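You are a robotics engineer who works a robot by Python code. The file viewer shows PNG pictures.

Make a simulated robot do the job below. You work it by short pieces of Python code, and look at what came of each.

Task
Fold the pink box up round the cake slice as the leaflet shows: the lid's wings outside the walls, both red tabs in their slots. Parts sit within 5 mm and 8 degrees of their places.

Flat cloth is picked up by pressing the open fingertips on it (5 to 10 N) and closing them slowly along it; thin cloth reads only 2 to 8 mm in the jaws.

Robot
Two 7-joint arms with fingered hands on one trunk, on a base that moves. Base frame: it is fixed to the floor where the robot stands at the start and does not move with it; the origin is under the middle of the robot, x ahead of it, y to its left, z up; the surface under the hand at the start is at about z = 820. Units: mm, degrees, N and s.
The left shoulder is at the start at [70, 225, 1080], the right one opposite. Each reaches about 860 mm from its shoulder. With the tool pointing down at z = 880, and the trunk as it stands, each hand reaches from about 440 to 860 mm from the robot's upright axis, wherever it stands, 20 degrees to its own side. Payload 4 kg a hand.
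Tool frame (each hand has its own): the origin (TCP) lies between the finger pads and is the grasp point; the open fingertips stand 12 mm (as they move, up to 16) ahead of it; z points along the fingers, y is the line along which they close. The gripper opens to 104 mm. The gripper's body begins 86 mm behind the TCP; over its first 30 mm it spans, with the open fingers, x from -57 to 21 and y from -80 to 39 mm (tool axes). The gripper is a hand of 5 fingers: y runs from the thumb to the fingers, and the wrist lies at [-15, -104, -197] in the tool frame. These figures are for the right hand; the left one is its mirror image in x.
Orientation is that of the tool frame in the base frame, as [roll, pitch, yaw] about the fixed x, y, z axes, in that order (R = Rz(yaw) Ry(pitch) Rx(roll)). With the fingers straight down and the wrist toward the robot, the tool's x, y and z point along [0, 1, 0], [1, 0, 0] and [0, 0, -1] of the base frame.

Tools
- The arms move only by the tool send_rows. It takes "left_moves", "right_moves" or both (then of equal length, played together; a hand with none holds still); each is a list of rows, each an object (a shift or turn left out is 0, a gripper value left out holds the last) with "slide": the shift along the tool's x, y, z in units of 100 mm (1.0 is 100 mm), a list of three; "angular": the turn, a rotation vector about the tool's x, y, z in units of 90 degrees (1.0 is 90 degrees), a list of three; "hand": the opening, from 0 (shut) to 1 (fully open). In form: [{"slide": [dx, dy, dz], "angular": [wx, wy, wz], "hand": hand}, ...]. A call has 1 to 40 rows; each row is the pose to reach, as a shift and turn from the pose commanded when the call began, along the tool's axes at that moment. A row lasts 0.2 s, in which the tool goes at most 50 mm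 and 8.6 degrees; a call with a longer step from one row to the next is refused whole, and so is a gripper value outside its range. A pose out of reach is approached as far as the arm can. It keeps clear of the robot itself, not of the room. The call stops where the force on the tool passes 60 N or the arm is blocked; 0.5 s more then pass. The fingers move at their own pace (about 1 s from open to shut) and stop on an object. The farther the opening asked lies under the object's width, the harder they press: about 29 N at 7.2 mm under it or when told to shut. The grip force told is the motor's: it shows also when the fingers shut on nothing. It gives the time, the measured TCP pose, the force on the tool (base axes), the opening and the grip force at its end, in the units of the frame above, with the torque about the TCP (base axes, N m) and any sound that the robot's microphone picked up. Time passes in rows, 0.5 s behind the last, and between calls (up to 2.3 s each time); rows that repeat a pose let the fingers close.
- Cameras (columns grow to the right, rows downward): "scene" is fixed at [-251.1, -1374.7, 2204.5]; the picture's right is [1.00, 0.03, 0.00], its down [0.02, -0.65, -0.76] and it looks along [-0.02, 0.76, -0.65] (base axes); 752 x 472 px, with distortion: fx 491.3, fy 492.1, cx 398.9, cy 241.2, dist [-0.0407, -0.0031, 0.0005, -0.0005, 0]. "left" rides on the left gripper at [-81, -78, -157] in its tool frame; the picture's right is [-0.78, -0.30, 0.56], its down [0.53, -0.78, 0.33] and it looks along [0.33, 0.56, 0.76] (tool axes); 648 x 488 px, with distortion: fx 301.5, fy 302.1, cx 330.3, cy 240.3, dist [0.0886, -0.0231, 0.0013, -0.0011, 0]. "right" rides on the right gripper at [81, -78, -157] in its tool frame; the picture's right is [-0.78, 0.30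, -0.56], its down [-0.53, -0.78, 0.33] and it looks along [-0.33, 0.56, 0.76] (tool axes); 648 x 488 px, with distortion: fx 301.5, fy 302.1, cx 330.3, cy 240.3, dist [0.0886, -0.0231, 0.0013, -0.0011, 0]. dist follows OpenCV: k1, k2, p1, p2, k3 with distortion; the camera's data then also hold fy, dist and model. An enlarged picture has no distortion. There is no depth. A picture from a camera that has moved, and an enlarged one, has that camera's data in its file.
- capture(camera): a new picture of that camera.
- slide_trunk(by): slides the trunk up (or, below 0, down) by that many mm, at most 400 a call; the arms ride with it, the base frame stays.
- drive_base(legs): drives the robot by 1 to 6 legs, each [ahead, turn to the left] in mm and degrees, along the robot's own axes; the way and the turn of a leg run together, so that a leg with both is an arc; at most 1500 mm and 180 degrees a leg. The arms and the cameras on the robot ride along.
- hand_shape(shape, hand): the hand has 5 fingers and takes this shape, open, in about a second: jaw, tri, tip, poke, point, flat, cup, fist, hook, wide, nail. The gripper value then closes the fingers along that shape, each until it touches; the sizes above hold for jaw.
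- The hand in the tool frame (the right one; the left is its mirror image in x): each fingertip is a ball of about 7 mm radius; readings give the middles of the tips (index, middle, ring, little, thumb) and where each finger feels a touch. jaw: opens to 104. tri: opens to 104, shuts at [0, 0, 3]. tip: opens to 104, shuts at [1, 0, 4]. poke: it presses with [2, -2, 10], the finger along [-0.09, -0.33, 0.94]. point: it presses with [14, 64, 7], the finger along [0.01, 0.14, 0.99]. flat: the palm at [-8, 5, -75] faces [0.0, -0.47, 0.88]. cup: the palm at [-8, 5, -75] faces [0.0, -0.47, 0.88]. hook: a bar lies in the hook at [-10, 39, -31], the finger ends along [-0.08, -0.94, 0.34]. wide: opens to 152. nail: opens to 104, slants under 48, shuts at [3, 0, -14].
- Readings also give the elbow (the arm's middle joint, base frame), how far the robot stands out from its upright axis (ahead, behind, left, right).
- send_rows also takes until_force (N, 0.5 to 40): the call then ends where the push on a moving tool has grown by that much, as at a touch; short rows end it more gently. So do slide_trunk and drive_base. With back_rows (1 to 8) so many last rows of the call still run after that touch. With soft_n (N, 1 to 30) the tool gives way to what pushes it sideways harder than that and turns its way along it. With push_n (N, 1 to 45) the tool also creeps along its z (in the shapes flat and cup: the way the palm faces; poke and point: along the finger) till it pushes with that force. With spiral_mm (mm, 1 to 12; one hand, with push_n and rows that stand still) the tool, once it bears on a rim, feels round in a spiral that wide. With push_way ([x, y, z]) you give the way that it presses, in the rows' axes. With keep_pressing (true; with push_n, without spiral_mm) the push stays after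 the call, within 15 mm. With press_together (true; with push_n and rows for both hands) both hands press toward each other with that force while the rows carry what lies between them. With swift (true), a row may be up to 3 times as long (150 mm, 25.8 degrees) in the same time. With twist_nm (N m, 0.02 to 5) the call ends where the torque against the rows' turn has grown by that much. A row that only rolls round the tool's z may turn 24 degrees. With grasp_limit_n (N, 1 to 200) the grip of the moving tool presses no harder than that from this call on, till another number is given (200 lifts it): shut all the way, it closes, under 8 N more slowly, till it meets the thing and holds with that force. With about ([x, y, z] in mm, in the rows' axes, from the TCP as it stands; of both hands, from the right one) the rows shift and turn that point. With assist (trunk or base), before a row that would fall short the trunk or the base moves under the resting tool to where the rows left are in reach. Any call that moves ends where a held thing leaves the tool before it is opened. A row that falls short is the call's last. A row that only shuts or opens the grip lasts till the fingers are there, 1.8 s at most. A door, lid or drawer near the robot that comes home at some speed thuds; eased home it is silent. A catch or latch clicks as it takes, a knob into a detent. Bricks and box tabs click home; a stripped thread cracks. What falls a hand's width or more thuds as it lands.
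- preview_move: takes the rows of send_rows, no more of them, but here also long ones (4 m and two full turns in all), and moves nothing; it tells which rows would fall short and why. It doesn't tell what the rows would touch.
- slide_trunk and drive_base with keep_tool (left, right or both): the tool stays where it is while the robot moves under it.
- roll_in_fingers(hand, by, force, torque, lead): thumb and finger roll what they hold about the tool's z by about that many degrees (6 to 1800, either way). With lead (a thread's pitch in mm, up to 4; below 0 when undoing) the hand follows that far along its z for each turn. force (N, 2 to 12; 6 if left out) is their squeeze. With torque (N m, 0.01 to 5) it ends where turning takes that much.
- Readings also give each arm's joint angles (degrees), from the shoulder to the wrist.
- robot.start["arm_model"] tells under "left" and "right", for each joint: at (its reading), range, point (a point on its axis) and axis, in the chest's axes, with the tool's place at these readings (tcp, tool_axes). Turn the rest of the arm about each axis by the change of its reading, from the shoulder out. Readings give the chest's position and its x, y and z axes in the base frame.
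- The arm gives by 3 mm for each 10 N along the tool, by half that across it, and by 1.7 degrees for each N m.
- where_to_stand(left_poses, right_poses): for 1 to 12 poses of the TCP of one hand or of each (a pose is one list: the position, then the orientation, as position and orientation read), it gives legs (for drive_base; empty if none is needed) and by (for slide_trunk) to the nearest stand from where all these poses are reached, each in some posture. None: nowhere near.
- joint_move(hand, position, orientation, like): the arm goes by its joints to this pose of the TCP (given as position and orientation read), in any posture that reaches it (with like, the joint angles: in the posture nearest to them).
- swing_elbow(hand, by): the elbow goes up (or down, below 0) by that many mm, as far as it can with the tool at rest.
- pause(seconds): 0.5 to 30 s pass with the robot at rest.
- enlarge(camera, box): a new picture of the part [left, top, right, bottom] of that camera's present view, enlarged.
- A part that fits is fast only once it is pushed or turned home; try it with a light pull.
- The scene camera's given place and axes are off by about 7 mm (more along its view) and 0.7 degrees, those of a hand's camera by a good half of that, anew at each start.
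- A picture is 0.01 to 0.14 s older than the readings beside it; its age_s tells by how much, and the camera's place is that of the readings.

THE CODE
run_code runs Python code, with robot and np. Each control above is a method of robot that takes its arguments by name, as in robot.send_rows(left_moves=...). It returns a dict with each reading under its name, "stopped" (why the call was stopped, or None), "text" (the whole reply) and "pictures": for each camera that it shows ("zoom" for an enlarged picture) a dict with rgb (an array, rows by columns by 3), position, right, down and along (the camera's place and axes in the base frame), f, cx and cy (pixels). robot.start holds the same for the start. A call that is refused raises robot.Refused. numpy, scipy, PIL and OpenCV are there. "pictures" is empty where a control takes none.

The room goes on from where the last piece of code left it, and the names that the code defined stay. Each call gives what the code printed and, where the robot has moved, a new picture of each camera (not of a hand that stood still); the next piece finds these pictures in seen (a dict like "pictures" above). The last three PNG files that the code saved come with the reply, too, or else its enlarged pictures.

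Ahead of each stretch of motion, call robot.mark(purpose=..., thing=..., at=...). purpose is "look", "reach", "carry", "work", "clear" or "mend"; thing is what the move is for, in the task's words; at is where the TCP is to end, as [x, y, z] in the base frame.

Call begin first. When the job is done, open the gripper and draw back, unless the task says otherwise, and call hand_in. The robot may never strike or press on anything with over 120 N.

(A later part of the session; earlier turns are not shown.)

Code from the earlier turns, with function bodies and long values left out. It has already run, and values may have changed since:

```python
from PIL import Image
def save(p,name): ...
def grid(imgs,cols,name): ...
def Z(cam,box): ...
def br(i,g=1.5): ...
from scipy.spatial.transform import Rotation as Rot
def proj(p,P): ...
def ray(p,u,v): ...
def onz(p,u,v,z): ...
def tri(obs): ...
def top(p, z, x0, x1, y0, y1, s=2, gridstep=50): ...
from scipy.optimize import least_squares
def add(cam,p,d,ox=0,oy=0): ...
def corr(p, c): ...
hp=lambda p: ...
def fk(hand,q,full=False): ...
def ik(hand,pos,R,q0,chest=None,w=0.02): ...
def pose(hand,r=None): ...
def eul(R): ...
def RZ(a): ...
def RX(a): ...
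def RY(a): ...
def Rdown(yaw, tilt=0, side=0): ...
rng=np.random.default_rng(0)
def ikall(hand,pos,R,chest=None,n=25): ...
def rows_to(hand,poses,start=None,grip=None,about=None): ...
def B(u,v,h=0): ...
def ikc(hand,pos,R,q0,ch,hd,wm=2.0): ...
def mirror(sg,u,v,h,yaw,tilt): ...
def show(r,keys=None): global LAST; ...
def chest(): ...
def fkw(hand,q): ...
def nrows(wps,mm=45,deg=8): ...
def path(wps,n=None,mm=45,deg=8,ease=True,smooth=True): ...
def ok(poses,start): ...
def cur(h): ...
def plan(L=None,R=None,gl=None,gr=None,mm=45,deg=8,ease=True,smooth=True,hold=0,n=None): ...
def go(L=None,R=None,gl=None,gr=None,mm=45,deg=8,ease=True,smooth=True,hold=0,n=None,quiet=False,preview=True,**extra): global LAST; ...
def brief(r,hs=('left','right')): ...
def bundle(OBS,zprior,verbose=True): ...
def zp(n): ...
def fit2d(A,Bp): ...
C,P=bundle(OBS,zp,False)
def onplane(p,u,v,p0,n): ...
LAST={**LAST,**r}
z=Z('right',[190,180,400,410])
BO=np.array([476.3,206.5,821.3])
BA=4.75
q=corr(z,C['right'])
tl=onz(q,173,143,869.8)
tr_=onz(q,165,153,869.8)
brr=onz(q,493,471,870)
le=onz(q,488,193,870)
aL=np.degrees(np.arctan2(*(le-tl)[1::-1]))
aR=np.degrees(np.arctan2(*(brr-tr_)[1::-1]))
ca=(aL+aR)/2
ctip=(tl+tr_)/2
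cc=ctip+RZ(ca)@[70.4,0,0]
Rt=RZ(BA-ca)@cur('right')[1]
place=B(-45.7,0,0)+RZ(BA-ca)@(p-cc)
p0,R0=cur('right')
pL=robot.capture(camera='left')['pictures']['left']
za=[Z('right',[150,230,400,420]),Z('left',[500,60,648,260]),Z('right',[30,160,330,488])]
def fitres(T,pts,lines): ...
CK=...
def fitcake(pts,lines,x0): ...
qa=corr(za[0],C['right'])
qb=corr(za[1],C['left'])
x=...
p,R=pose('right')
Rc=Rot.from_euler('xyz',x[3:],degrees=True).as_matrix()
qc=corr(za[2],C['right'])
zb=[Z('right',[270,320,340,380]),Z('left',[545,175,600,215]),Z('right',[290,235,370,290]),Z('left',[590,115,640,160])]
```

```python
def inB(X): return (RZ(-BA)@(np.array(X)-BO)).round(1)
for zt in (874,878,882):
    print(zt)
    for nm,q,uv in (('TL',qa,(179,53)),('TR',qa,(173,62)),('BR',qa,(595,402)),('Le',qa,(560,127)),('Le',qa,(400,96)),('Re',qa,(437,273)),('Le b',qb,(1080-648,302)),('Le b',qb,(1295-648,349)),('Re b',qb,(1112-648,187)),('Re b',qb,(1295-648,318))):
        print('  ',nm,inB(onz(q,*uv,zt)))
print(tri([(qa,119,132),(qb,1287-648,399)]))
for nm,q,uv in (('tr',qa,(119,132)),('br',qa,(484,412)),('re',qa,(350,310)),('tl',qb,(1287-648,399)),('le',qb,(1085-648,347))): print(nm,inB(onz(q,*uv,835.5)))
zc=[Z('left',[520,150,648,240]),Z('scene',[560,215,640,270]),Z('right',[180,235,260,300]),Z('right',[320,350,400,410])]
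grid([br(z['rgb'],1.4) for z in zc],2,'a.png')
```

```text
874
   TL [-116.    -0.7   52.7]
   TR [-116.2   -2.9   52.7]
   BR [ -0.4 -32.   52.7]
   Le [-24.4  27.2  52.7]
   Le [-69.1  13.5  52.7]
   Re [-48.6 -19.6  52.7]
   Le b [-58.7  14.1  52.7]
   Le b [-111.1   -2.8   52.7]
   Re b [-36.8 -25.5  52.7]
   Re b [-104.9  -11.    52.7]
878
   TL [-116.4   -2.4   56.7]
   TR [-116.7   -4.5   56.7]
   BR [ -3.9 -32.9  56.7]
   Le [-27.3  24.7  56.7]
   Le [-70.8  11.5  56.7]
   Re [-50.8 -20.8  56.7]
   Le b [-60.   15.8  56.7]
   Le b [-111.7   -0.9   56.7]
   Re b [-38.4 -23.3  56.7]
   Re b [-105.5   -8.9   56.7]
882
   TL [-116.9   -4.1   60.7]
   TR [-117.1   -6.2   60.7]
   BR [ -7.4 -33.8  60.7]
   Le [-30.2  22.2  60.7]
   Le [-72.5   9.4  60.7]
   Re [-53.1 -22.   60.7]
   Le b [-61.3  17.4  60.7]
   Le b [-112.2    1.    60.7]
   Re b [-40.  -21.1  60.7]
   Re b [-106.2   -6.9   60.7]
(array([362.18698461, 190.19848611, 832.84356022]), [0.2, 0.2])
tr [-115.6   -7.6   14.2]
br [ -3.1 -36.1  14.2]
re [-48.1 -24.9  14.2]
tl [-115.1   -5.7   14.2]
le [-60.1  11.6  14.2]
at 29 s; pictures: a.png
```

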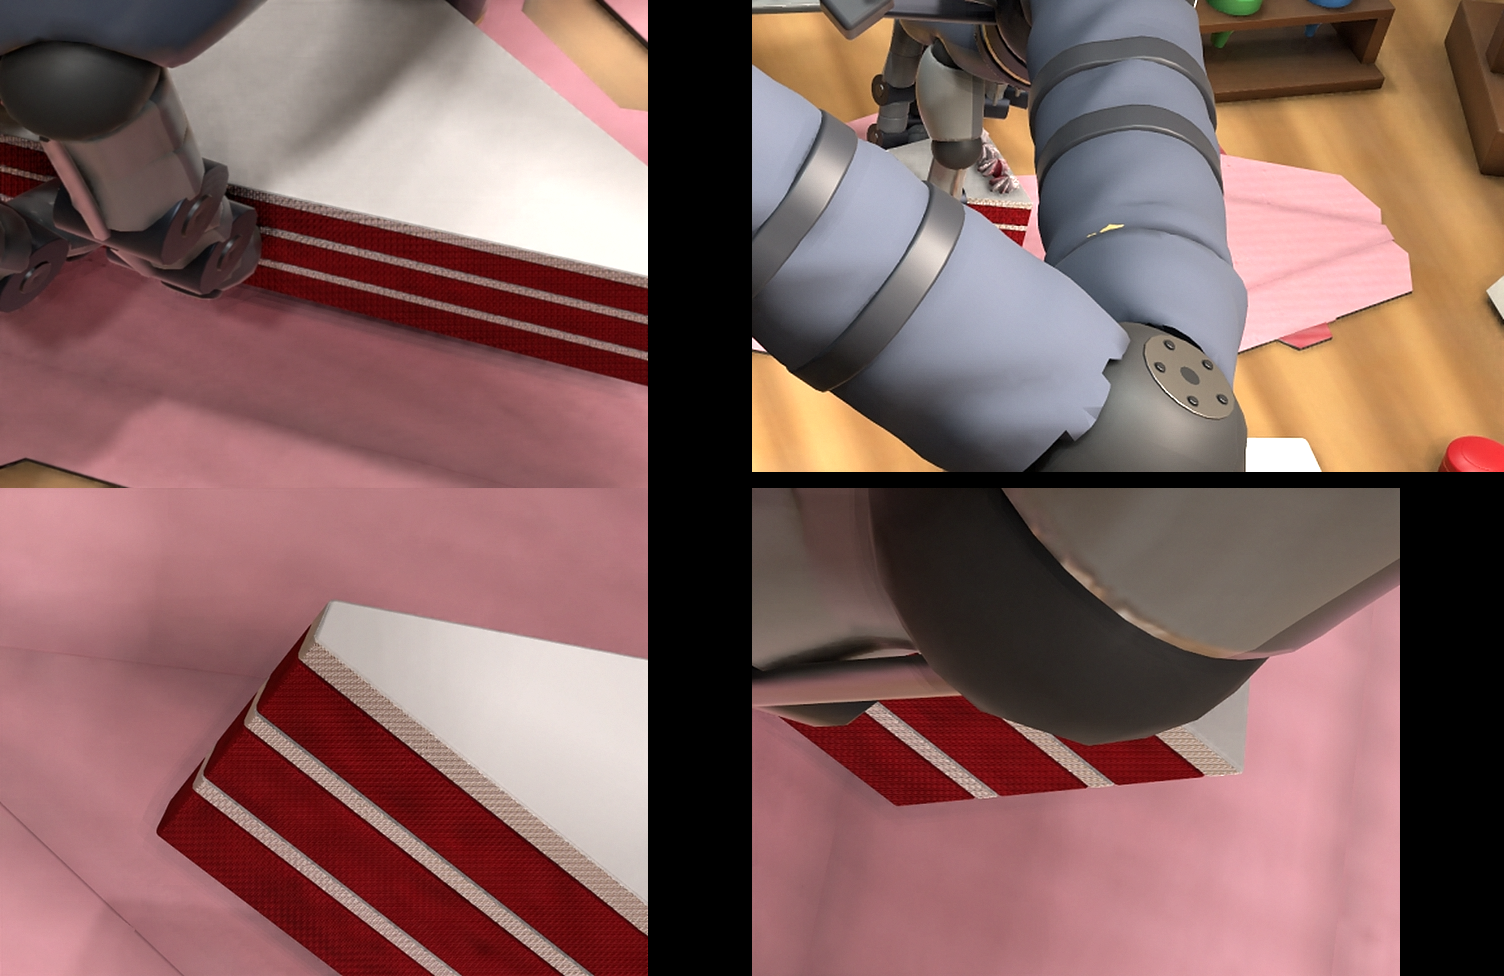

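```python
def fitcake(pts,lines,x0,free=(0,1,2)):
    def mk(x):
        s=np.ones(3); s[list(free)]=x[6:]
        return lambda X:x[:3]+Rot.from_euler('xyz',x[3:6],degrees=True).as_matrix()@(np.array(CK[X],float)*s)
    s=least_squares(lambda x:fitres(mk(x),pts,lines),np.r_[x0,np.ones(len(free))]); print(s.x.round(2),s.fun.round(1)); return s.x
qc2=corr(zc[2],C['right']); qc3=corr(zc[3],C['right']); qc0=corr(zc[0],C['left']); qc1=corr(zc[1],C['scene'])
pts=[(qc2,'TL',(330,601-488)),(qc2,'TR',(316,639-488)),(qc2,'tr',(157,833-488)),(qc3,'BR',(1243-752,773-488)),(qc3,'br',(895-752,805-488)),(qb,'tl',(1287-648,399)),(qc1,'BR',(1031-752,204)),(qc1,'BL',(984-752,130))]
lines=[(qa,'TL','BL',(560,127)),(qa,'TR','BR',(437,273)),(qa,'tr','br',(350,310)),(qb,'TL','BL',(1080-648,302)),(qb,'TL','BL',(1295-648,349)),(qb,'tl','bl',(1085-648,347)),(qb,'TR','BR',(1112-648,187)),(qb,'TR','BR',(1295-648,318))]
x=fitcake(pts,lines,np.array([430,203,835,0,0,5.]))
x1=fitcake(pts,lines,np.array([430,203,835,0,0,5.]),())
print(B(-45.7,0,0))
```

```text
[ 4.3220e+02  1.9764e+02  8.3578e+02 -4.4200e+00  6.3000e-01  6.2700e+00
  1.0100e+00  7.8000e-01  9.8000e-01] [ 0.8  0.7  0.5  0.8 -0.3  0.2 -0.4 -0.6 -0.2 -1.1  1.3  0.2  1.4 -0.1
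 -0.3 -1.2 -1.4 -0.4  0.2 -0.   0.2  0.2 -1.8  2. ]
[432.01 199.52 834.46  -5.88   2.97   8.22] [ 4.3  0.   3.9  0.9  0.7  1.1  0.9  5.7 -1.3  6.2  0.6 -1.3  5.9  3.2
 -7.  -7.2  7.  -1.6 -3.4  8.  -0.5  8.1 -5.4  1.4]
[430.75695654 202.71566492 821.3       ]
at 29 s; pictures: none, as the robot has not moved
```

```python
p,R=pose('right'); p0,R0=cur('right')
Rc=Rot.from_euler('xyz',x[3:6],degrees=True).as_matrix(); D=RZ(BA)@Rc.T
tgt=B(-45.7,-3.0,2.0)
p1=tgt+D@(p0-x[:3]); R1=D@R0; print(p1,eul(R1))
robot.mark(purpose='carry',thing='cake slice',at=p1.round(1).tolist())
r=go(R=[(p1,R1)],n=3,hold=1,grasp_limit_n=3,preview=False)
za=[Z('right',[150,230,400,420]),Z('left',[500,60,648,260])]
grid([br(z['rgb'],1.3) for z in za],2,'a.png')
```

```text
[428.04882944 216.58024656 853.70946235] [1.75539423e+02 1.28560095e-01 1.78221247e+02]
time: 29.9 | right_position: [428.0, 215.8, 855.4] | right_orientation: [175.5, -0.3, 178.1] | right_wrist_force: [0.0, -0.6, -0.6] | right_torque: [0.02, -0.04, -0.01] | right_grip_width: 33.0 | right_grip_force: 3.5 | right_fingertips: [[9.0, 6.6, 5.2], [-9.1, 17.6, 2.6], [-25.3, -6.3, -62.0], [-36.8, -7.6, -68.5], [-0.4, -42.5, 2.7]] | right_touch: [[8.9, 4.2, 4.4], [-11.8, 11.3, 2.1], -, -, [-1.2, -36.9, 2.8]] | right_joint angles: [59.1, 35.5, -80.6, 108.1, 74.5, -48.6, -16.2] | right joints allow a turn about the tool's z of: [110.0, -170.0]
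at 30 s; pictures: scene, right, a.png
```

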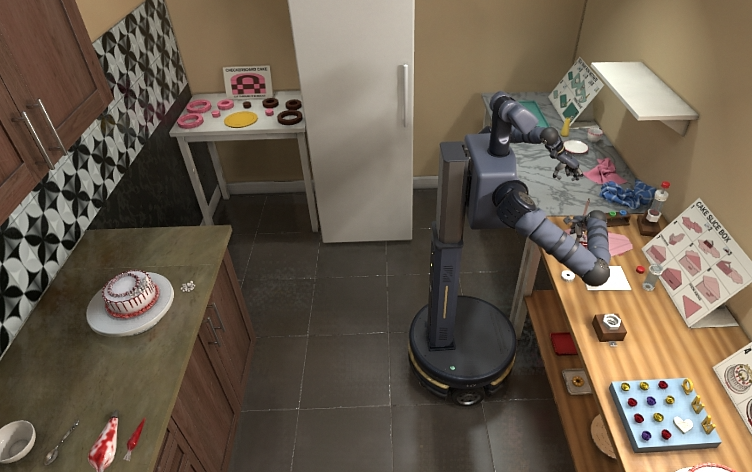

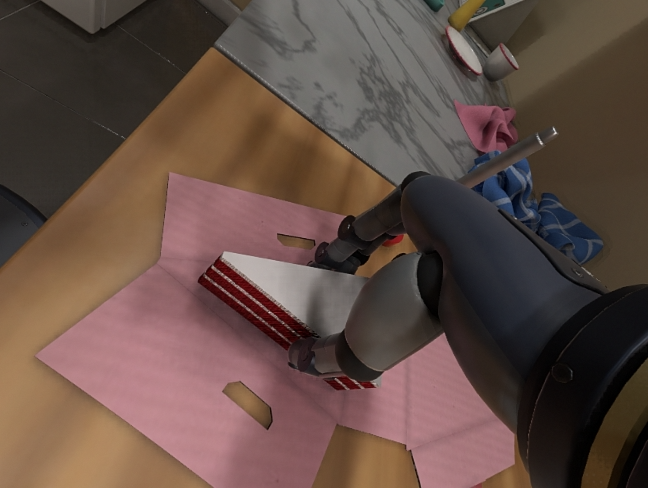

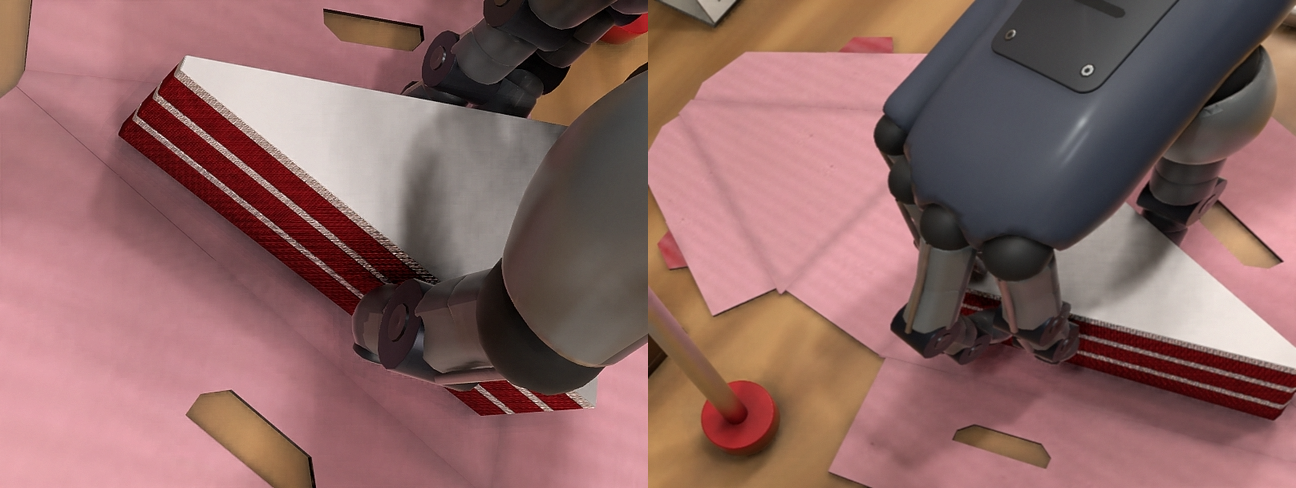

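```python
qa=corr(za[0],C['right']); qb=corr(za[1],C['left'])
pts=[(qa,'TL',(186,56)),(qa,'TR',(180,66)),(qa,'tr',(119,135)),(qa,'BR',(596,408)),(qa,'br',(479,415)),(qb,'tl',(1275-648,419))]
lines=[(qa,'TL','BL',(562,126)),(qa,'TR','BR',(438,277)),(qa,'tr','br',(354,315)),(qb,'TL','BL',(1075-648,315)),(qb,'TL','BL',(1295-648,367)),(qb,'tl','bl',(1078-648,362)),(qb,'TR','BR',(1126-648,202)),(qb,'TR','BR',(1295-648,344))]
x=fitcake(pts,lines,np.array([430,203,825,0,0,5.]),(1,)); print(inB(x[:3]))
```

```text
[ 4.3077e+02  2.0080e+02  8.2467e+02 -6.8000e-01  8.8000e-01  5.0800e+00
  8.2000e-01] [-0.2 -1.  -0.3 -0.  -1.5 -0.2  0.  -0.6 -0.3  0.1 -1.1 -1.1  0.6 -0.
 -1.  -1.  -0.8  0.5  0.1  0.6]
[-45.8  -1.9   3.4]
at 30 s; pictures: none, as the robot has not moved
```

```python
p,R=pose('right'); p0,R0=cur('right')
p1=p+RZ(BA)@[0,1.5,-3.4]
robot.mark(purpose='carry',thing='cake slice',at=p1.round(1).tolist())
r=go(R=[(p1,R0)],n=2,preview=False)
robot.mark(purpose='clear',thing='cake slice',at=(p1+[0,-30,70]).round(1).tolist())
r=go(R=[(p1,R0)],n=1,gr=100,preview=False)
r=go(R=[(p1+[0,-3,40],R0),(p1+[-5,-35,70],Rdown(80))],mm=30)
```

```text
time: 30.8 | right_position: [427.8, 217.4, 852.7] | right_orientation: [175.5, -0.3, 178.2] | right_wrist_force: [0.0, 0.1, -0.7] | right_torque: [-0.02, -0.03, 0.02] | right_grip_width: 32.9 | right_grip_force: 3.2 | right_fingertips: [[10.5, 7.1, 4.8], [-7.7, 17.0, 2.7], [-25.1, -5.9, -61.5], [-36.6, -7.1, -66.9], [-0.4, -42.5, 2.7]] | right_touch: [[8.1, 4.0, 5.4], [-10.9, 12.7, 3.3], -, -, [-1.2, -37.7, 2.9]] | right_joint angles: [59.0, 35.5, -80.7, 108.0, 74.2, -48.5, -16.2] | right joints allow a turn about the tool's z of: [110.0, -170.0]
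time: 32.7 | right_position: [428.0, 217.5, 852.5] | right_orientation: [175.5, -0.3, 178.2] | right_wrist_force: [0.1, 0.2, 0.2] | right_mean force: [0.01, 0.18, -0.04] | right_torque: [0.01, -0.01, 0.0] | right_grip_width: 97.9 | right_grip_force: 0.0 | right_fingertips: [[8.7, 56.6, 2.9], [-7.8, 56.4, 4.1], [-24.7, -7.5, -56.2], [-36.8, -9.3, -61.6], [-0.3, -58.3, 1.9]] | right_joint angles: [59.0, 35.5, -80.7, 108.0, 74.3, -48.5, -16.3] | right joints allow a turn about the tool's z of: [110.0, -170.0]
time: 34.0 | right_position: [422.8, 180.4, 922.9] | right_orientation: [179.8, 0.1, 169.9] | right_wrist_force: [0.2, -0.9, 0.5] | right_torque: [0.01, 0.01, 0.0] | right_grip_width: 97.9 | right_grip_force: 0.1 | right_fingertips: [[8.7, 56.6, 2.9], [-7.8, 56.4, 4.1], [-25.4, -7.6, -54.9], [-36.8, -9.3, -61.6], [-0.3, -58.3, 1.9]] | right_joint angles: [66.7, 41.1, -78.0, 119.0, 72.3, -58.0, 1.1] | right joints allow a turn about the tool's z of: [150.0, -180.0]
at 34 s; pictures: scene, right
```

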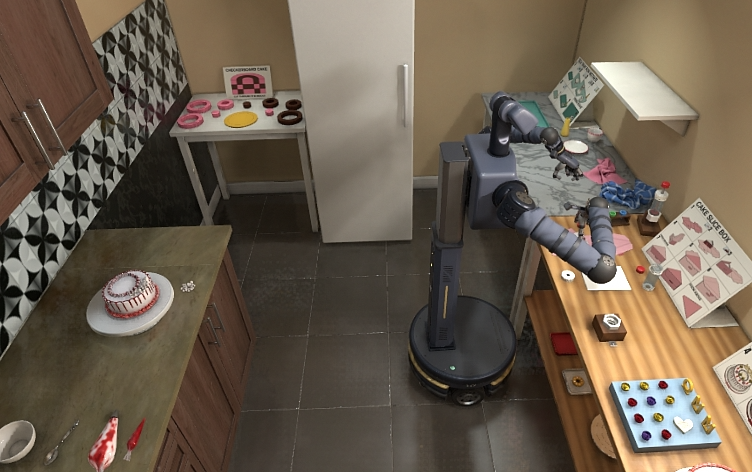

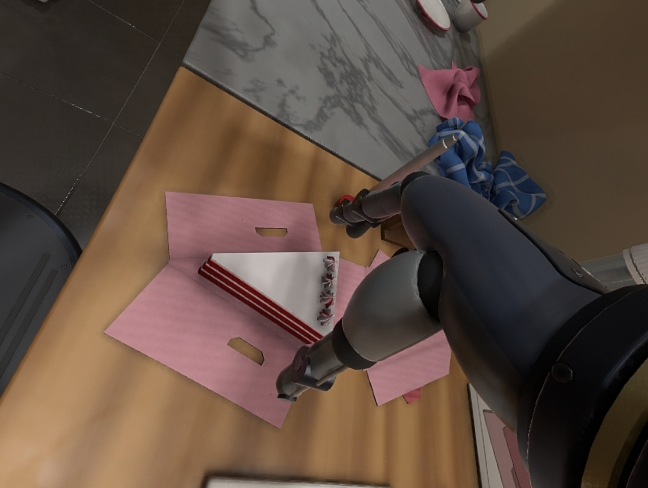

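```python
za=[Z('right',[185,235,355,360]),Z('left',[510,110,648,240])]
grid([br(z['rgb'],1.3) for z in za],2,'a.png')
```

```text
at 34 s; pictures: a.png
```

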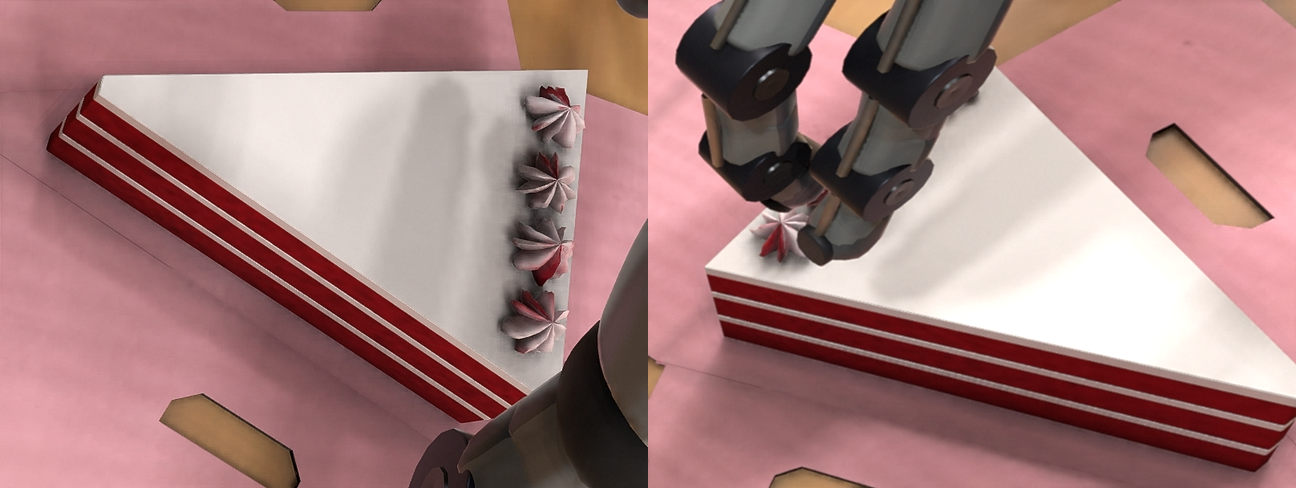

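```python
qa=corr(za[0],C['right']); qb=corr(za[1],C['left'])
pts=[(qa,'TL',(104,75)),(qa,'TR',(99,87)),(qa,'tr',(46,149)),(qa,'BL',(588,70)),(qa,'br',(473,422)),(qb,'tl',(1258-648,472)),(qb,'BL',(705-648,267)),(qb,'bl',(723-648,335))]
lines=[(qa,'TR','BR',(530,388)),(qa,'BL','BR',(563,370)),(qb,'TL','BL',(1295-648,399)),(qb,'TR','BR',(996-648,68)),(qb,'TR','BR',(1295-648,363))]
x=fitcake(pts,lines,np.array([430,203,822,0,0,5.]),(1,)); print(inB(x[:3]))
for q,uv,o in((qa,(160,419),0),(qb,(1275,217),648),(qb,(1175,123),648)): print(inB(onz(q,uv[0]-o,uv[1],821.3)))
```

```text
[ 4.2965e+02  2.0171e+02  8.2360e+02 -1.3600e+00 -2.7000e-01  4.6300e+00
  9.8000e-01] [-0.5 -0.9 -0.6  0.5 -0.8  0.5 -0.5 -0.9 -2.7 -0.2 -1.3 -1.3 -1.  -0.4
  0.3 -0.7  1.3  0.2 -0.5 -0.3 -0. ]
[-46.9  -0.9   2.3]
[-79.4 -51.2   0. ]
[-80.8 -52.2   0. ]
[-49.3 -63.9   0. ]
at 34 s; pictures: none, as the robot has not moved
```

```python
def twolink(a,c,l1,l2,sg):
    a=np.array(a,float); c=np.array(c,float); d=c-a; L=min(np.linalg.norm(d),l1+l2-1e-3); e=d/np.linalg.norm(d)
    x=(L*L+l1*l1-l2*l2)/(2*L); h=np.sqrt(max(l1*l1-x*x,0)); return a+x*e+sg*h*np.array([e[1],-e[0]])
def handmodel(hand,w,shape='nail'):
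    S=[('wrist',(-15,-104,-197),48),('wrist',(-15,-80,-165),42),('base',(-15,-62,-141),42),('cam',(86,-87,-169),27),('cam',(50,-85,-165),12)]
    for x in(2,-17,-36):
        for y,z in((-40,-122),(-10,-102),(20,-82)): S.append(('palm',(x,y,z),21))
    S+=[('thumb0',(5,-28,-88),17),('thumb0',(3,-42,-68),17)]
    sl=shape=='nail' and w<48
    def chain(nm,pts,rs):
        for (a,b),(ra,rb) in zip(zip(pts[:-1],pts[1:]),zip(rs[:-1],rs[1:])):
            S.append((nm,tuple((np.array(a)+b)/2),7.5))
        for k,(a,r) in enumerate(zip(pts,rs)): S.append((nm+('tip' if k==len(pts)-1 else str(k+1)),tuple(a),r))
    y=w/2+7.5
    tt=np.array([-y,-15]) if sl else np.array([-y,3.]); ip=tt-(np.array([23,7.6]) if sl else 24*np.array([np.sin(np.radians(14-w*0.26)),np.cos(np.radians(14-w*0.26))]))
    mp=twolink((-25,-88),ip,42,33,-1)
    chain('thumb',[(0,*mp),(0,*ip),(0,*tt)],[12,9.5,7])
    xs={'nail':[1],'tip':[1],'tri':[8,-9],'jaw':[6,-11,-28]}[shape]
    for x in xs:
        t=np.array([y,-14]) if sl else np.array([y,3.]); dip=t-(np.array([-15,5.5]) if sl else 16*np.array([-0.15,0.99]))
        pip=twolink((31,-72),dip,39,24,1); chain('index',[(x,31,-72),(x,*pip),(x,*dip),(x,*t)],[11,9.5,9,7])
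    for x,dz in [(-10,0),(-26,-4),(-42,-12)][len(xs)-1:]:
        S+=[('curl',(x,31,-32+dz),9.5),('curl',(x,17,-32+dz),8),('curl',(x,3,-32+dz),9),('curl',(x,31,-55+dz),9),('curl',(x,-4,-47+dz),7)]
    Cc=np.array([s[1] for s in S],float)
    if hand=='left': Cc[:,0]*=-1
    return [s[0] for s in S],Cc,np.array([s[2] for s in S],float)
TZ=819.3
def d_prism(X,poly,z0,z1):
    poly=np.array(poly,float); d=np.full(len(X),1e9); ins=np.ones(len(X),bool)
    ar=sum(np.cross(np.r_[a,0],np.r_[b,0])[2] for a,b in zip(poly,np.roll(poly,-1,0)))
    for a,b in zip(poly,np.roll(poly,-1,0)):
        e=b-a; t=np.clip((X[:,:2]-a)@e/(e@e),0,1); d=np.minimum(d,np.linalg.norm(X[:,:2]-a-t[:,None]*e,axis=1))
        ins&=np.sign(ar)*(e[0]*(X[:,1]-a[1])-e[1]*(X[:,0]-a[0]))>0
    dz=np.maximum(z0-X[:,2],X[:,2]-z1); dxy=np.where(ins,-d,d)
    return np.where((dxy<0)&(dz<0),np.maximum(dxy,dz),np.hypot(np.maximum(dxy,0),np.maximum(dz,0)))
def d_cyl(X,c,r,z1):
    a=np.linalg.norm(X[:,:2]-c,axis=1)-r; b=X[:,2]-z1
    return np.where((a<0)&(b<0),np.maximum(a,b),np.hypot(np.maximum(a,0),np.maximum(b,0)))
OB={'table':lambda X:X[:,2]-TZ,
 'stick':lambda X:np.minimum(d_cyl(X,(489.5,324),4.5,973),d_cyl(X,(490,324),17,833)),
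 'cake':lambda X:np.minimum(d_prism(X,[B(-117,-3)[:2],B(-8.5,-42)[:2],B(-8.5,40)[:2],B(-117,1)[:2]],820,864),d_prism(X,[B(-25,-33)[:2],B(-9,-33)[:2],B(-9,32)[:2],B(-25,32)[:2]],820,875)),
 'board':lambda X:d_prism(X,[(420,70),(591,70),(591,-60),(420,-60)],810,828),
 'rack':lambda X:d_prism(X,[(546,314),(705,335),(700,385),(540,365)],810,865),
 'cap':lambda X:d_cyl(X,(356,3),25,841),'jar':lambda X:d_cyl(X,(657,-40),24,926),'redcap':lambda X:d_cyl(X,(660,50),17,836),
 'leaflet':lambda X:np.where(X[:,1]<200,-((X[:,0]-708)*0.82-(X[:,2]-820)*0.57),1e3)}
def spheres(hand,p,R,w,shape='nail'):
    n,Cc,r=handmodel(hand,w,shape); return n,np.array(p)+Cc@R.T,r
def clear(hand,poses,w,shape='nail',lim=25,skip=(),extra=None):
    best={}; ws=np.interp(np.linspace(0,1,len(poses)),np.linspace(0,1,len(w)),w) if hasattr(w,'__len__') else [w]*len(poses)
    for i,((p,R),wi) in enumerate(zip(poses,ws)):
        n,X,r=spheres(hand,p,R,wi,shape)
        for k,f in {**OB,**(extra or {})}.items():
            if k in skip: continue
            d=f(X)-r; j=d.argmin()
            if d[j]<best.get(k,(lim,))[0]: best[k]=(round(float(d[j]),1),n[j],i)
    return best
def other(hand,p,R,w,shape='nail'):
    n,X,r=spheres(hand,p,R,w,shape); return {'otherhand':lambda Y:(np.linalg.norm(Y[:,None]-X[None],axis=2)-r).min(1)}
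HA=20.9
def Wp(sg,s,h,z):
    # point beside a side wall's crease: s from the rear end toward the apex, h outward, z over the card's top
    c,sn=np.cos(np.radians(HA)),np.sin(np.radians(HA))
    return B(-s*c-h*sn, sg*(54.7-s*sn+h*c), z)
def Wyaw(sg): return BA-sg*(90-HA)     # heading of the inward normal
def at(point,R,tool): return (np.array(point)-R@np.array(tool,float),R)
# left hold
RLh=Rdown(-135,35); hold=at(B(18,5,7),RLh,(-0.5,37.5,3))
Lw=[([415,300,1010],Rdown(-70,20)),(hold[0]+[-10,5,70],Rdown(-130,35)),(hold[0]+[0,0,6],RLh)]
Rn=Rdown(Wyaw(-1),-9); tn=(0,-16.5,-15)
pre=at(Wp(-1,60,72,14),Rn,tn)
Rw=[(pre[0]+[0,-10,60],Rdown(Wyaw(-1),-5)),pre]
kw,Pp=plan(Lw,Rw,gl=60,gr=[98,18,18])
print(len(Pp['left']),clear('left',Pp['left'],60,lim=40),clear('right',Pp['right'],[98,18,18],lim=40))
print(min(clear('right',[b],50,lim=500,extra=other('left',*a,60))['otherhand'][0] for a,b in zip(Pp['left'],Pp['right'])))
print(robot.preview_move(**kw)['text'])
for th,tl in((0,-9),(20,-15),(45,-30),(70,-30),(97,-25)):
    c,s=np.cos(np.radians(th)),np.sin(np.radians(th)); rr=61 if th<30 else 48; off=-5 if th<30 else 9
    ps=at(Wp(-1,60,rr*c+off*s,rr*s-off*c),Rdown(Wyaw(-1),tl),tn); print(th,clear('right',[ps],18,lim=40,extra=other('left',*hold,60)))
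```

```text
23 {'stick': (30.1, 'thumbtip', 15), 'cake': (-5.8, 'index2', 22), 'table': (8.0, 'indextip', 22)} {'cake': (10.3, 'index2', 22), 'table': (9.0, 'thumbtip', 22), 'board': (17.3, 'thumb2', 22)}
28.5
every row is in reach
left fingertips at the last pose, as now bent (base frame): [[493.0, 211.0, 854.0], [505.0, 209.0, 900.0], [515.0, 197.0, 908.0], [521.0, 188.0, 914.0], [525.0, 244.0, 888.0]]
right fingertips at the last pose, as now bent (base frame): [[415.0, 173.0, 830.0], [431.0, 168.0, 828.0], [427.0, 94.0, 877.0], [438.0, 88.0, 883.0], [392.0, 62.0, 812.0]]
0 {'table': (0.0, 'thumbtip', 0), 'cake': (-0.9, 'index2', 0), 'board': (17.2, 'thumb2', 0), 'otherhand': (19.6, 'palm', 0)}
20 {'table': (19.4, 'thumb2', 0), 'cake': (8.7, 'index', 0), 'board': (25.9, 'thumb2', 0), 'otherhand': (16.9, 'curl', 0)}
45 {'table': (15.2, 'thumb2', 0), 'cake': (6.5, 'index3', 0), 'board': (33.5, 'thumb2', 0), 'otherhand': (10.0, 'curl', 0)}
70 {'table': (29.6, 'thumb2', 0), 'cake': (8.4, 'indextip', 0), 'otherhand': (-5.1, 'curl', 0)}
97 {'table': (38.4, 'thumb2', 0), 'cake': (5.5, 'thumbtip', 0), 'otherhand': (-19.7, 'curl', 0)}
at 34 s; pictures: scene
```

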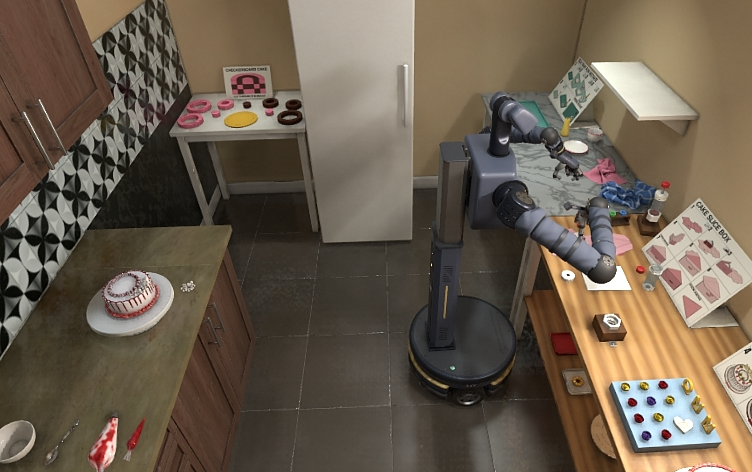

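```python
def wallpose(sg,s,th,rr,off,tl,dyaw=0,w=18):
    c,sn=np.cos(np.radians(th)),np.sin(np.radians(th))
    return at(Wp(sg,s,rr*c+off*sn,rr*sn-off*c),Rdown(Wyaw(sg)+dyaw,tl),(0,-(w/2+7.5),-15))
def foldposes(sg,s,dy=0): return [wallpose(sg,s,*a,dy) for a in((0,61,-5,-10),(20,61,-5,-15),(45,48,9,-30),(70,48,9,-30),(97,48,9,-25))]
def search_hold(hand,sg,s,dy,N=2500):
    oh='right' if hand=='left' else 'left'
    Xs=[spheres(oh,p,R,18) for p,R in foldposes(sg,s,dy)]; XX=np.vstack([x[1] for x in Xs]); rr=np.concatenate([x[2] for x in Xs])
    ex={'otherhand':lambda Y:(np.linalg.norm(Y[:,None]-XX[None],axis=2)-rr).min(1)}
    out=[]
    for k in range(N):
        two=rng.random()<0.6; w=rng.uniform(50,104) if two else 52
        yaw=rng.uniform(-200,30)*(1 if hand=='left' else -1); tl=0 if two else rng.uniform(8,35); sd=rng.uniform(-25,25)
        R=Rdown(BA+yaw,tl,sd); u,v=rng.uniform(10,55),rng.uniform(-45,45)
        fi=rng.random()<0.5 or not two
        ps=at(B(u,v,7),R,(0,(1 if fi else -1)*(w/2+7.5),3))
        o=inB(ps[0]+R@[0,(-1 if fi else 1)*(w/2+7.5),3])
        if two and not(6<o[0]<170 and abs(o[1])<min(48,50-(o[0]-61)*0.367)): continue
        c=clear(hand,[ps],w,lim=200,skip=('table',),extra=ex)
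        sc=min(c['stick'][0],c['cake'][0]+10,c['otherhand'][0]-5,c['rack'][0])
        out.append((round(sc,1),two,round(w),round(yaw),round(tl),round(sd),round(u),round(v),fi,o[:2].tolist(),c['stick'][:2],c['cake'][:2],c['otherhand'][:2]))
    out.sort(key=lambda a:-a[0]); return out
out=search_hold('left',-1,60,8,5000)
for o in [o for o in out if o[1]][:10]+[o for o in out if not o[1]][:6]: print(o)
```

```text
(53.6, True, 60, -142, 0, -15, 53, -26, True, [112.2, 19.7], (88.5, 'cam'), (50.9, 'index2'), (58.6, 'index2'))
(53.1, True, 85, -178, 0, -9, 49, -1, True, [148.5, 2.4], (95.1, 'indextip'), (46.0, 'index3'), (58.1, 'palm'))
(53.0, True, 90, -161, 0, -17, 45, -27, True, [143.7, 6.5], (119.6, 'indextip'), (43.0, 'index3'), (60.2, 'index3'))
(53.0, True, 88, -181, 0, 4, 48, 5, True, [150.5, 3.0], (85.7, 'index3'), (45.0, 'index3'), (58.0, 'palm'))
(52.9, True, 95, -184, 0, 12, 45, 18, True, [155.6, 10.9], (70.2, 'index3'), (42.9, 'index3'), (59.5, 'palm'))
(52.8, True, 75, -156, 0, -22, 47, -30, True, [129.3, 7.4], (122.8, 'indextip'), (46.8, 'index3'), (57.8, 'index2'))
(51.9, True, 94, -174, 0, 13, 45, 2, True, [153.5, 12.0], (79.6, 'palm'), (41.9, 'index3'), (60.0, 'palm'))
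(51.2, True, 97, -186, 0, 13, 44, 20, True, [155.4, 7.5], (68.1, 'index3'), (41.2, 'index3'), (57.8, 'curl'))
(50.4, True, 64, -124, 0, -14, 48, -45, True, [92.6, 21.0], (50.4, 'cam'), (49.2, 'indextip'), (56.8, 'palm'))
(50.3, True, 53, -156, 0, -13, 54, -27, True, [116.8, 0.3], (110.6, 'cam'), (46.9, 'index2'), (55.3, 'index2'))
(57.0, False, 52, -111, 33, -21, 52, -42, True, [71.7, 10.3], (97.2, 'thumbtip'), (52.1, 'indextip'), (62.0, 'palm'))
(56.6, False, 52, -95, 12, -19, 54, -35, True, [60.1, 30.2], (67.2, 'cam'), (54.4, 'indextip'), (61.6, 'palm'))
(54.0, False, 52, -133, 18, -25, 54, -32, True, [97.1, 14.9], (102.3, 'thumbtip'), (51.7, 'index2'), (59.0, 'palm'))
(51.3, False, 52, -123, 12, -23, 46, -44, True, [81.4, 11.0], (91.8, 'cam'), (46.2, 'indextip'), (56.3, 'index2'))
(51.1, False, 52, -149, 10, -22, 55, -35, True, [111.0, -0.6], (119.5, 'cam'), (48.0, 'index2'), (56.1, 'index2'))
(50.8, False, 52, -139, 10, -25, 50, -38, True, [99.5, 5.3], (110.6, 'thumbtip'), (49.3, 'index2'), (55.8, 'index2'))
at 34 s; pictures: none, as the robot has not moved
```

```python
ch,hd=chest(); qL=np.array(LAST['left_joint angles'])
cands=[o for o in out if o[0]>22 and o[6]<36]
print(len(cands))
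res=[]
for o in cands[:90]:
    sc,two,w,yaw,tl,sd,u,v,fi=o[:9]; R=Rdown(BA+yaw,tl,sd); ps=at(B(u,v,7),R,(0,(1 if fi else -1)*(w/2+7.5),3))
    q,e,el=ikc('left',*ps,np.array([65,20,-70,60,110,-80,-80.]),ch,hd)
    if e<1: res.append((o,q))
for o,q in res[:25]: print(o,q.round())
```

```text
88
(39.5, False, 52, -88, 28, -21, 32, -9, True, [30.2, 49.7], (49.5, 'thumbtip'), (32.9, 'thumbtip'), (44.5, 'palm')) [ 74.   7. -88.  56.  96. -84. -30.]
(38.2, False, 52, -94, 26, -22, 31, -35, True, [35.4, 25.0], (71.6, 'thumbtip'), (31.4, 'indextip'), (43.2, 'thumb0')) [ 73.   1. -87.  49.  97. -85. -37.]
(37.1, False, 52, -100, 29, -21, 33, -16, True, [43.4, 41.3], (59.6, 'thumbtip'), (34.0, 'indextip'), (42.1, 'palm')) [ 75.   1. -90.  49.  97. -87. -42.]
(35.9, False, 52, -113, 20, -24, 30, -29, True, [54.6, 29.1], (70.6, 'thumbtip'), (30.7, 'indextip'), (40.9, 'palm')) [ 73.  -5. -87.  35. 100. -92. -63.]
(35.5, False, 52, -87, 32, -21, 34, 13, True, [30.6, 69.7], (35.5, 'thumbtip'), (34.4, 'indextip'), (43.4, 'palm')) [ 75.   8. -90.  57.  96. -85. -28.]
(34.7, True, 99, -160, 0, 20, 33, -36, True, [140.0, 3.8], (69.1, 'cam'), (28.1, 'index3'), (39.7, 'palm')) [  69.    0.  -74.   33.  105.  -92. -138.]
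(33.7, False, 52, -111, 9, -23, 30, -12, True, [52.9, 49.6], (48.9, 'thumbtip'), (30.1, 'indextip'), (38.7, 'palm')) [ 70.   2. -82.  39. 105. -91. -68.]
(31.6, True, 58, -113, 0, -23, 21, -42, True, [49.1, 24.8], (39.5, 'cam'), (21.6, 'indextip'), (38.8, 'index3')) [ 68.  -3. -77.  29. 107. -93. -77.]
(30.6, False, 52, -102, 23, -20, 28, -20, True, [40.4, 40.6], (56.9, 'thumbtip'), (28.2, 'indextip'), (35.6, 'palm')) [ 73.   4. -88.  53.  98. -85. -46.]
(29.8, False, 52, -92, 19, -21, 24, -23, True, [26.0, 40.1], (54.3, 'thumbtip'), (24.7, 'indextip'), (34.8, 'palm')) [ 71.   9. -84.  59.  98. -81. -37.]
(29.3, False, 52, -111, 9, -19, 31, -5, True, [54.9, 57.0], (40.5, 'cam'), (31.9, 'indextip'), (34.3, 'palm')) [ 70.   7. -82.  47. 104. -87. -67.]
(28.8, True, 70, -141, 0, -5, 33, -32, True, [99.9, 22.0], (45.7, 'cam'), (30.3, 'index2'), (33.8, 'palm')) [  71.   -7.  -79.   23.  103.  -96. -111.]
(28.5, False, 52, -94, 35, -22, 22, 1, True, [25.5, 56.3], (47.1, 'thumbtip'), (22.6, 'indextip'), (33.5, 'palm')) [ 76.   3. -93.  55.  96. -88. -31.]
(28.5, False, 52, -80, 19, -22, 21, 1, True, [9.9, 63.1], (33.6, 'base'), (21.8, 'indextip'), (33.5, 'palm')) [ 68.  18. -82.  69.  96. -77. -24.]
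(28.2, False, 52, -103, 28, -22, 24, -18, True, [37.3, 39.2], (59.6, 'thumbtip'), (24.6, 'indextip'), (33.2, 'palm')) [ 75.   1. -91.  50.  98. -88. -44.]
(28.0, False, 52, -99, 26, -24, 21, -9, True, [30.5, 50.8], (47.5, 'thumbtip'), (21.4, 'indextip'), (33.0, 'palm')) [ 74.   4. -89.  52. 100. -87. -41.]
(27.4, False, 52, -100, 22, -12, 34, -26, True, [44.5, 35.4], (62.4, 'thumbtip'), (34.5, 'index3'), (32.4, 'palm')) [ 73.   8. -87.  62.  93. -80. -43.]
(27.4, False, 52, -67, 22, -19, 34, 5, True, [9.7, 62.6], (27.4, 'base'), (22.0, 'thumbtip'), (45.4, 'palm')) [ 69.  20. -82.  74.  90. -74.  -9.]
(27.1, False, 52, -86, 34, -23, 17, -1, True, [12.5, 54.1], (49.3, 'thumbtip'), (17.1, 'indextip'), (33.3, 'palm')) [ 75.   7. -92.  58.  97. -86. -23.]
(26.7, False, 52, -31, 31, 5, 34, 43, True, [-15.6, 72.6], (26.7, 'base'), (21.8, 'thumb2'), (36.4, 'thumb0')) [ 78.  20. -95.  89.  71. -78.  37.]
(26.6, True, 63, -195, 0, 20, 19, 44, True, [94.2, 24.2], (26.6, 'palm'), (19.9, 'index3'), (35.2, 'curl')) [  72.   -4.  -84.   26.  102. -109. -171.]
(26.3, False, 52, -89, 23, -16, 27, -15, True, [25.9, 46.3], (49.9, 'thumbtip'), (27.2, 'indextip'), (31.3, 'palm')) [ 72.  11. -86.  65.  93. -79. -30.]
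(26.0, True, 82, -188, 0, 24, 18, 22, True, [114.0, 8.6], (42.6, 'palm'), (16.0, 'index3'), (32.1, 'curl')) [  71.   -7.  -80.   18.  103. -107. -171.]
(25.9, False, 52, -105, 14, -21, 28, 10, True, [44.1, 72.8], (25.9, 'thumbtip'), (28.3, 'indextip'), (34.6, 'palm')) [ 71.  10. -84.  53. 103. -86. -56.]
(25.6, False, 52, -96, 20, -23, 22, 1, True, [28.1, 63.9], (32.8, 'thumbtip'), (22.3, 'indextip'), (30.6, 'palm')) [ 72.  10. -86.  58. 101. -84. -41.]
at 34 s; pictures: none, as the robot has not moved
```

```python
RLh=Rdown(BA-110,0,-19); wL=62; hold=at(B(24,-38,7),RLh,(0,wL/2+7.5,3)); print(inB(hold[0]+RLh@[0,-wL/2-7.5,3]))
print(clear('left',[hold],wL,lim=60)); print([clear('right',[p],18,lim=60,skip=tuple(OB),extra=other('left',*hold,wL)) for p in foldposes(-1,60,8)])
Lw=[([425,265,1035],Rdown(-50,0,-5)),(hold[0]+[-12,-8,130],Rdown(BA-100,0,-15)),(hold[0]+[0,0,6],RLh)]
pre=wallpose(-1,62,0,73,-13,-10,4,16)
Rw=[(pre[0]+[0,-5,70],Rdown(Wyaw(-1)+4,-5)),pre]
kw,Pp=plan(Lw,Rw,gl=wL,gr=[98,16,16])
print(len(Pp['left']),clear('left',Pp['left'],wL,lim=40),clear('right',Pp['right'],[98,16,16],lim=40))
print([clear('right',[b],50,lim=500,extra=other('left',*a,60))['otherhand'][0] for a,b in zip(Pp['left'],Pp['right'])])
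print(robot.preview_move(**kw)['text'].split('\n')[0])
```

```text
[50.3 34.4  7. ]
{'table': (2.0, 'thumbtip', 0), 'stick': (27.6, 'cam', 0), 'cake': (24.6, 'indextip', 0), 'rack': (55.2, 'thumb1', 0)}
[{'otherhand': (41.7, 'curl', 0)}, {'otherhand': (44.0, 'curl', 0)}, {'otherhand': (45.6, 'curl', 0)}, {'otherhand': (42.9, 'curl', 0)}, {'otherhand': (35.3, 'curl', 0)}]
18 {'cake': (24.5, 'indextip', 16), 'table': (8.0, 'thumbtip', 17), 'stick': (32.8, 'cam', 17)} {'cake': (13.5, 'index2', 17), 'table': (8.0, 'thumbtip', 17), 'board': (17.1, 'thumb2', 17), 'cap': (37.8, 'thumb1', 17)}
[147.8, 138.3, 126.9, 115.7, 105.3, 95.9, 88.1, 80.9, 70.3, 59.1, 52.0, 48.8, 47.9, 48.0, 48.2, 47.3, 48.0, 50.0]
every row is in reach
at 34 s; pictures: scene
```

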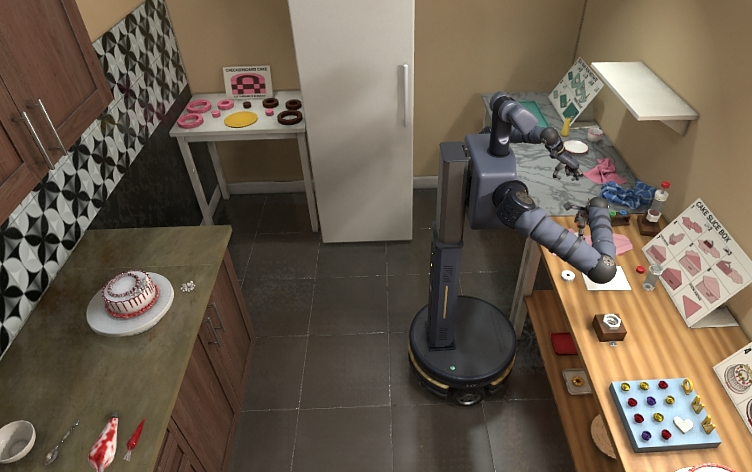

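```python
def forearm_clear(hand,p,R):
    ch,hd=chest(); sh=ch+RZ(hd)@[69.8,225*(1 if hand=='left' else -1),0]
    wr=np.array(p)+R@[15*(1 if hand=='left' else -1),-104,-197]
    d=wr-sh; L=np.linalg.norm(d); e=d/L; l1,l2=330.,310.
    x=(L*L+l1*l1-l2*l2)/(2*L); h=np.sqrt(max(l1*l1-x*x,0)); dn=np.array([0,0,-1.]); dn-=e*(dn@e); dn/=np.linalg.norm(dn); out=np.cross(e,dn)*(1 if hand=='left' else -1)
    res=[]
    for a in(0,30,60,90):
        el=sh+x*e+h*(np.cos(np.radians(a))*dn+np.sin(np.radians(a))*out)
        X=el+np.linspace(0,1,30)[:,None]*(wr-el); res.append((a,el.round().tolist(),round(float(OB['stick'](X).min()-48))))
    return round(L),wr.round(),res
print(forearm_clear('left',*hold))
print(LAST['left_elbow'])
```

```text
(611, array([ 617.,  287., 1013.]), [(0, [313.0, 346.0, 1011.0], -8), (30, [326.0, 392.0, 1023.0], -4), (60, [343.0, 425.0, 1057.0], 13), (90, [360.0, 434.0, 1102.0], 31)])
[166.7, 683.1, 1075.7]
at 34 s; pictures: none, as the robot has not moved
```

```python
def search_hold(hand,sg,s,dy,N=2500,yr=(-170,30)):
    oh='right' if hand=='left' else 'left'
    Xs=[spheres(oh,p,R,18) for p,R in foldposes(sg,s,dy)]; XX=np.vstack([x[1] for x in Xs]); rr=np.concatenate([x[2] for x in Xs])
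    ex={'otherhand':lambda Y:(np.linalg.norm(Y[:,None]-XX[None],axis=2)-rr).min(1)}
    out=[]
    for k in range(N):
        two=rng.random()<0.7; w=rng.uniform(50,104) if two else 52
        yaw=rng.uniform(*yr)*(1 if hand=='left' else -1); tl=0 if two else rng.uniform(8,40); sd=rng.uniform(-25,25)
        R=Rdown(BA+yaw,tl,sd); u,v=rng.uniform(10,45),rng.uniform(-45,45)
        fi=rng.random()<0.5 or not two
        ps=at(B(u,v,7),R,(0,(1 if fi else -1)*(w/2+7.5),3))
        o=inB(ps[0]+R@[0,(-1 if fi else 1)*(w/2+7.5),3])
        if two and not(6<o[0]<170 and abs(o[1])<min(48,50-(o[0]-61)*0.367)): continue
        L,wr,fr=forearm_clear(hand,*ps)
        if L>615 or fr[1][2]<10: continue
        c=clear(hand,[ps],w,lim=300,skip=('table',),extra=ex)
        sc=min(c['stick'][0],c['cake'][0]+10,c['otherhand'][0],c['rack'][0],(fr[1][2]+fr[2][2])/2)
        out.append((round(sc,1),two,round(w),round(yaw),round(tl),round(sd),round(u),round(v),fi,o[:2].tolist(),c['stick'][:2],c['cake'][:2],c['otherhand'][:2],L,[f[2] for f in fr]))
    out.sort(key=lambda a:-a[0]); return out
out=search_hold('left',-1,60,8,14000)
for o in [o for o in out if o[1]][:10]+[o for o in out if not o[1]][:8]: print(o)
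```

```text
(25.5, True, 97, 6, 0, -14, 37, -6, False, [148.4, 6.1], (25.5, 'wrist'), (38.7, 'thumbtip'), (29.5, 'cam'), 468, [36, 31, 27, 30])
(24.9, True, 81, 7, 0, -12, 37, -4, False, [132.8, 7.2], (31.0, 'base'), (32.7, 'thumb1'), (24.9, 'cam'), 464, [46, 40, 35, 39])
(23.2, True, 62, 0, 0, -15, 38, -12, False, [115.4, -11.7], (30.3, 'wrist'), (27.0, 'thumb1'), (23.2, 'base'), 459, [40, 37, 33, 35])
(23.2, True, 71, 16, 0, -19, 43, -7, False, [125.8, 17.2], (24.2, 'base'), (30.2, 'thumb1'), (26.0, 'base'), 453, [44, 42, 38, 39])
(22.6, True, 101, 5, 0, -13, 42, -2, False, [157.7, 8.4], (22.6, 'wrist'), (43.9, 'thumbtip'), (31.5, 'cam'), 474, [31, 25, 22, 26])
(22.1, True, 104, -3, 0, -8, 34, 3, False, [152.6, -3.1], (28.9, 'wrist'), (35.3, 'thumbtip'), (22.1, 'cam'), 475, [36, 29, 26, 31])
(21.7, True, 83, -2, 0, -16, 38, -11, False, [135.4, -13.3], (21.7, 'wrist'), (35.4, 'thumb1'), (26.0, 'cam'), 467, [29, 25, 22, 25])
(21.6, True, 72, -2, 0, -20, 28, -20, False, [115.6, -23.1], (22.8, 'wrist'), (21.7, 'thumb1'), (21.6, 'thumb0'), 457, [30, 29, 27, 28])
(21.0, True, 92, 11, 0, -7, 43, -5, False, [148.2, 14.5], (44.5, 'base'), (44.0, 'thumb1'), (21.0, 'base'), 480, [56, 44, 37, 43])
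(20.3, True, 88, 0, 0, -9, 33, 10, False, [136.0, 9.5], (22.4, 'base'), (33.3, 'thumb1'), (20.3, 'cam'), 463, [37, 33, 30, 34])
(48.5, False, 52, -108, 29, -19, 43, -31, True, [61.1, 25.3], (78.9, 'thumbtip'), (44.0, 'indextip'), (48.5, 'palm'), 613, [60, 48, 55, 74])
(47.4, False, 52, -108, 29, -20, 40, -32, True, [57.9, 24.3], (78.4, 'thumbtip'), (40.7, 'indextip'), (47.4, 'palm'), 615, [59, 48, 55, 73])
(45.8, False, 52, -101, 39, -20, 41, -10, True, [51.4, 41.5], (65.8, 'thumbtip'), (41.5, 'indextip'), (45.8, 'palm'), 609, [64, 50, 56, 76])
(44.5, False, 52, -101, 37, -19, 43, 0, True, [53.2, 52.8], (56.7, 'thumbtip'), (43.5, 'indextip'), (45.6, 'palm'), 602, [53, 40, 49, 72])
(44.0, False, 52, -81, 38, -22, 42, -20, True, [34.3, 32.1], (70.1, 'thumbtip'), (36.2, 'thumbtip'), (49.0, 'thumb0'), 611, [49, 39, 49, 69])
(42.9, False, 52, -84, 37, -21, 39, -40, True, [32.9, 13.2], (86.4, 'thumbtip'), (34.7, 'thumbtip'), (42.9, 'thumb0'), 612, [63, 50, 56, 75])
(42.1, False, 52, -96, 36, -18, 36, -44, True, [41.9, 9.5], (90.5, 'thumbtip'), (36.7, 'indextip'), (42.1, 'thumb0'), 610, [77, 61, 64, 84])
(41.5, False, 52, -81, 39, -12, 43, -5, True, [35.0, 45.7], (59.2, 'thumbtip'), (37.4, 'thumbtip'), (41.5, 'thumb0'), 582, [54, 37, 47, 73])
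at 34 s; pictures: none, as the robot has not moved
```

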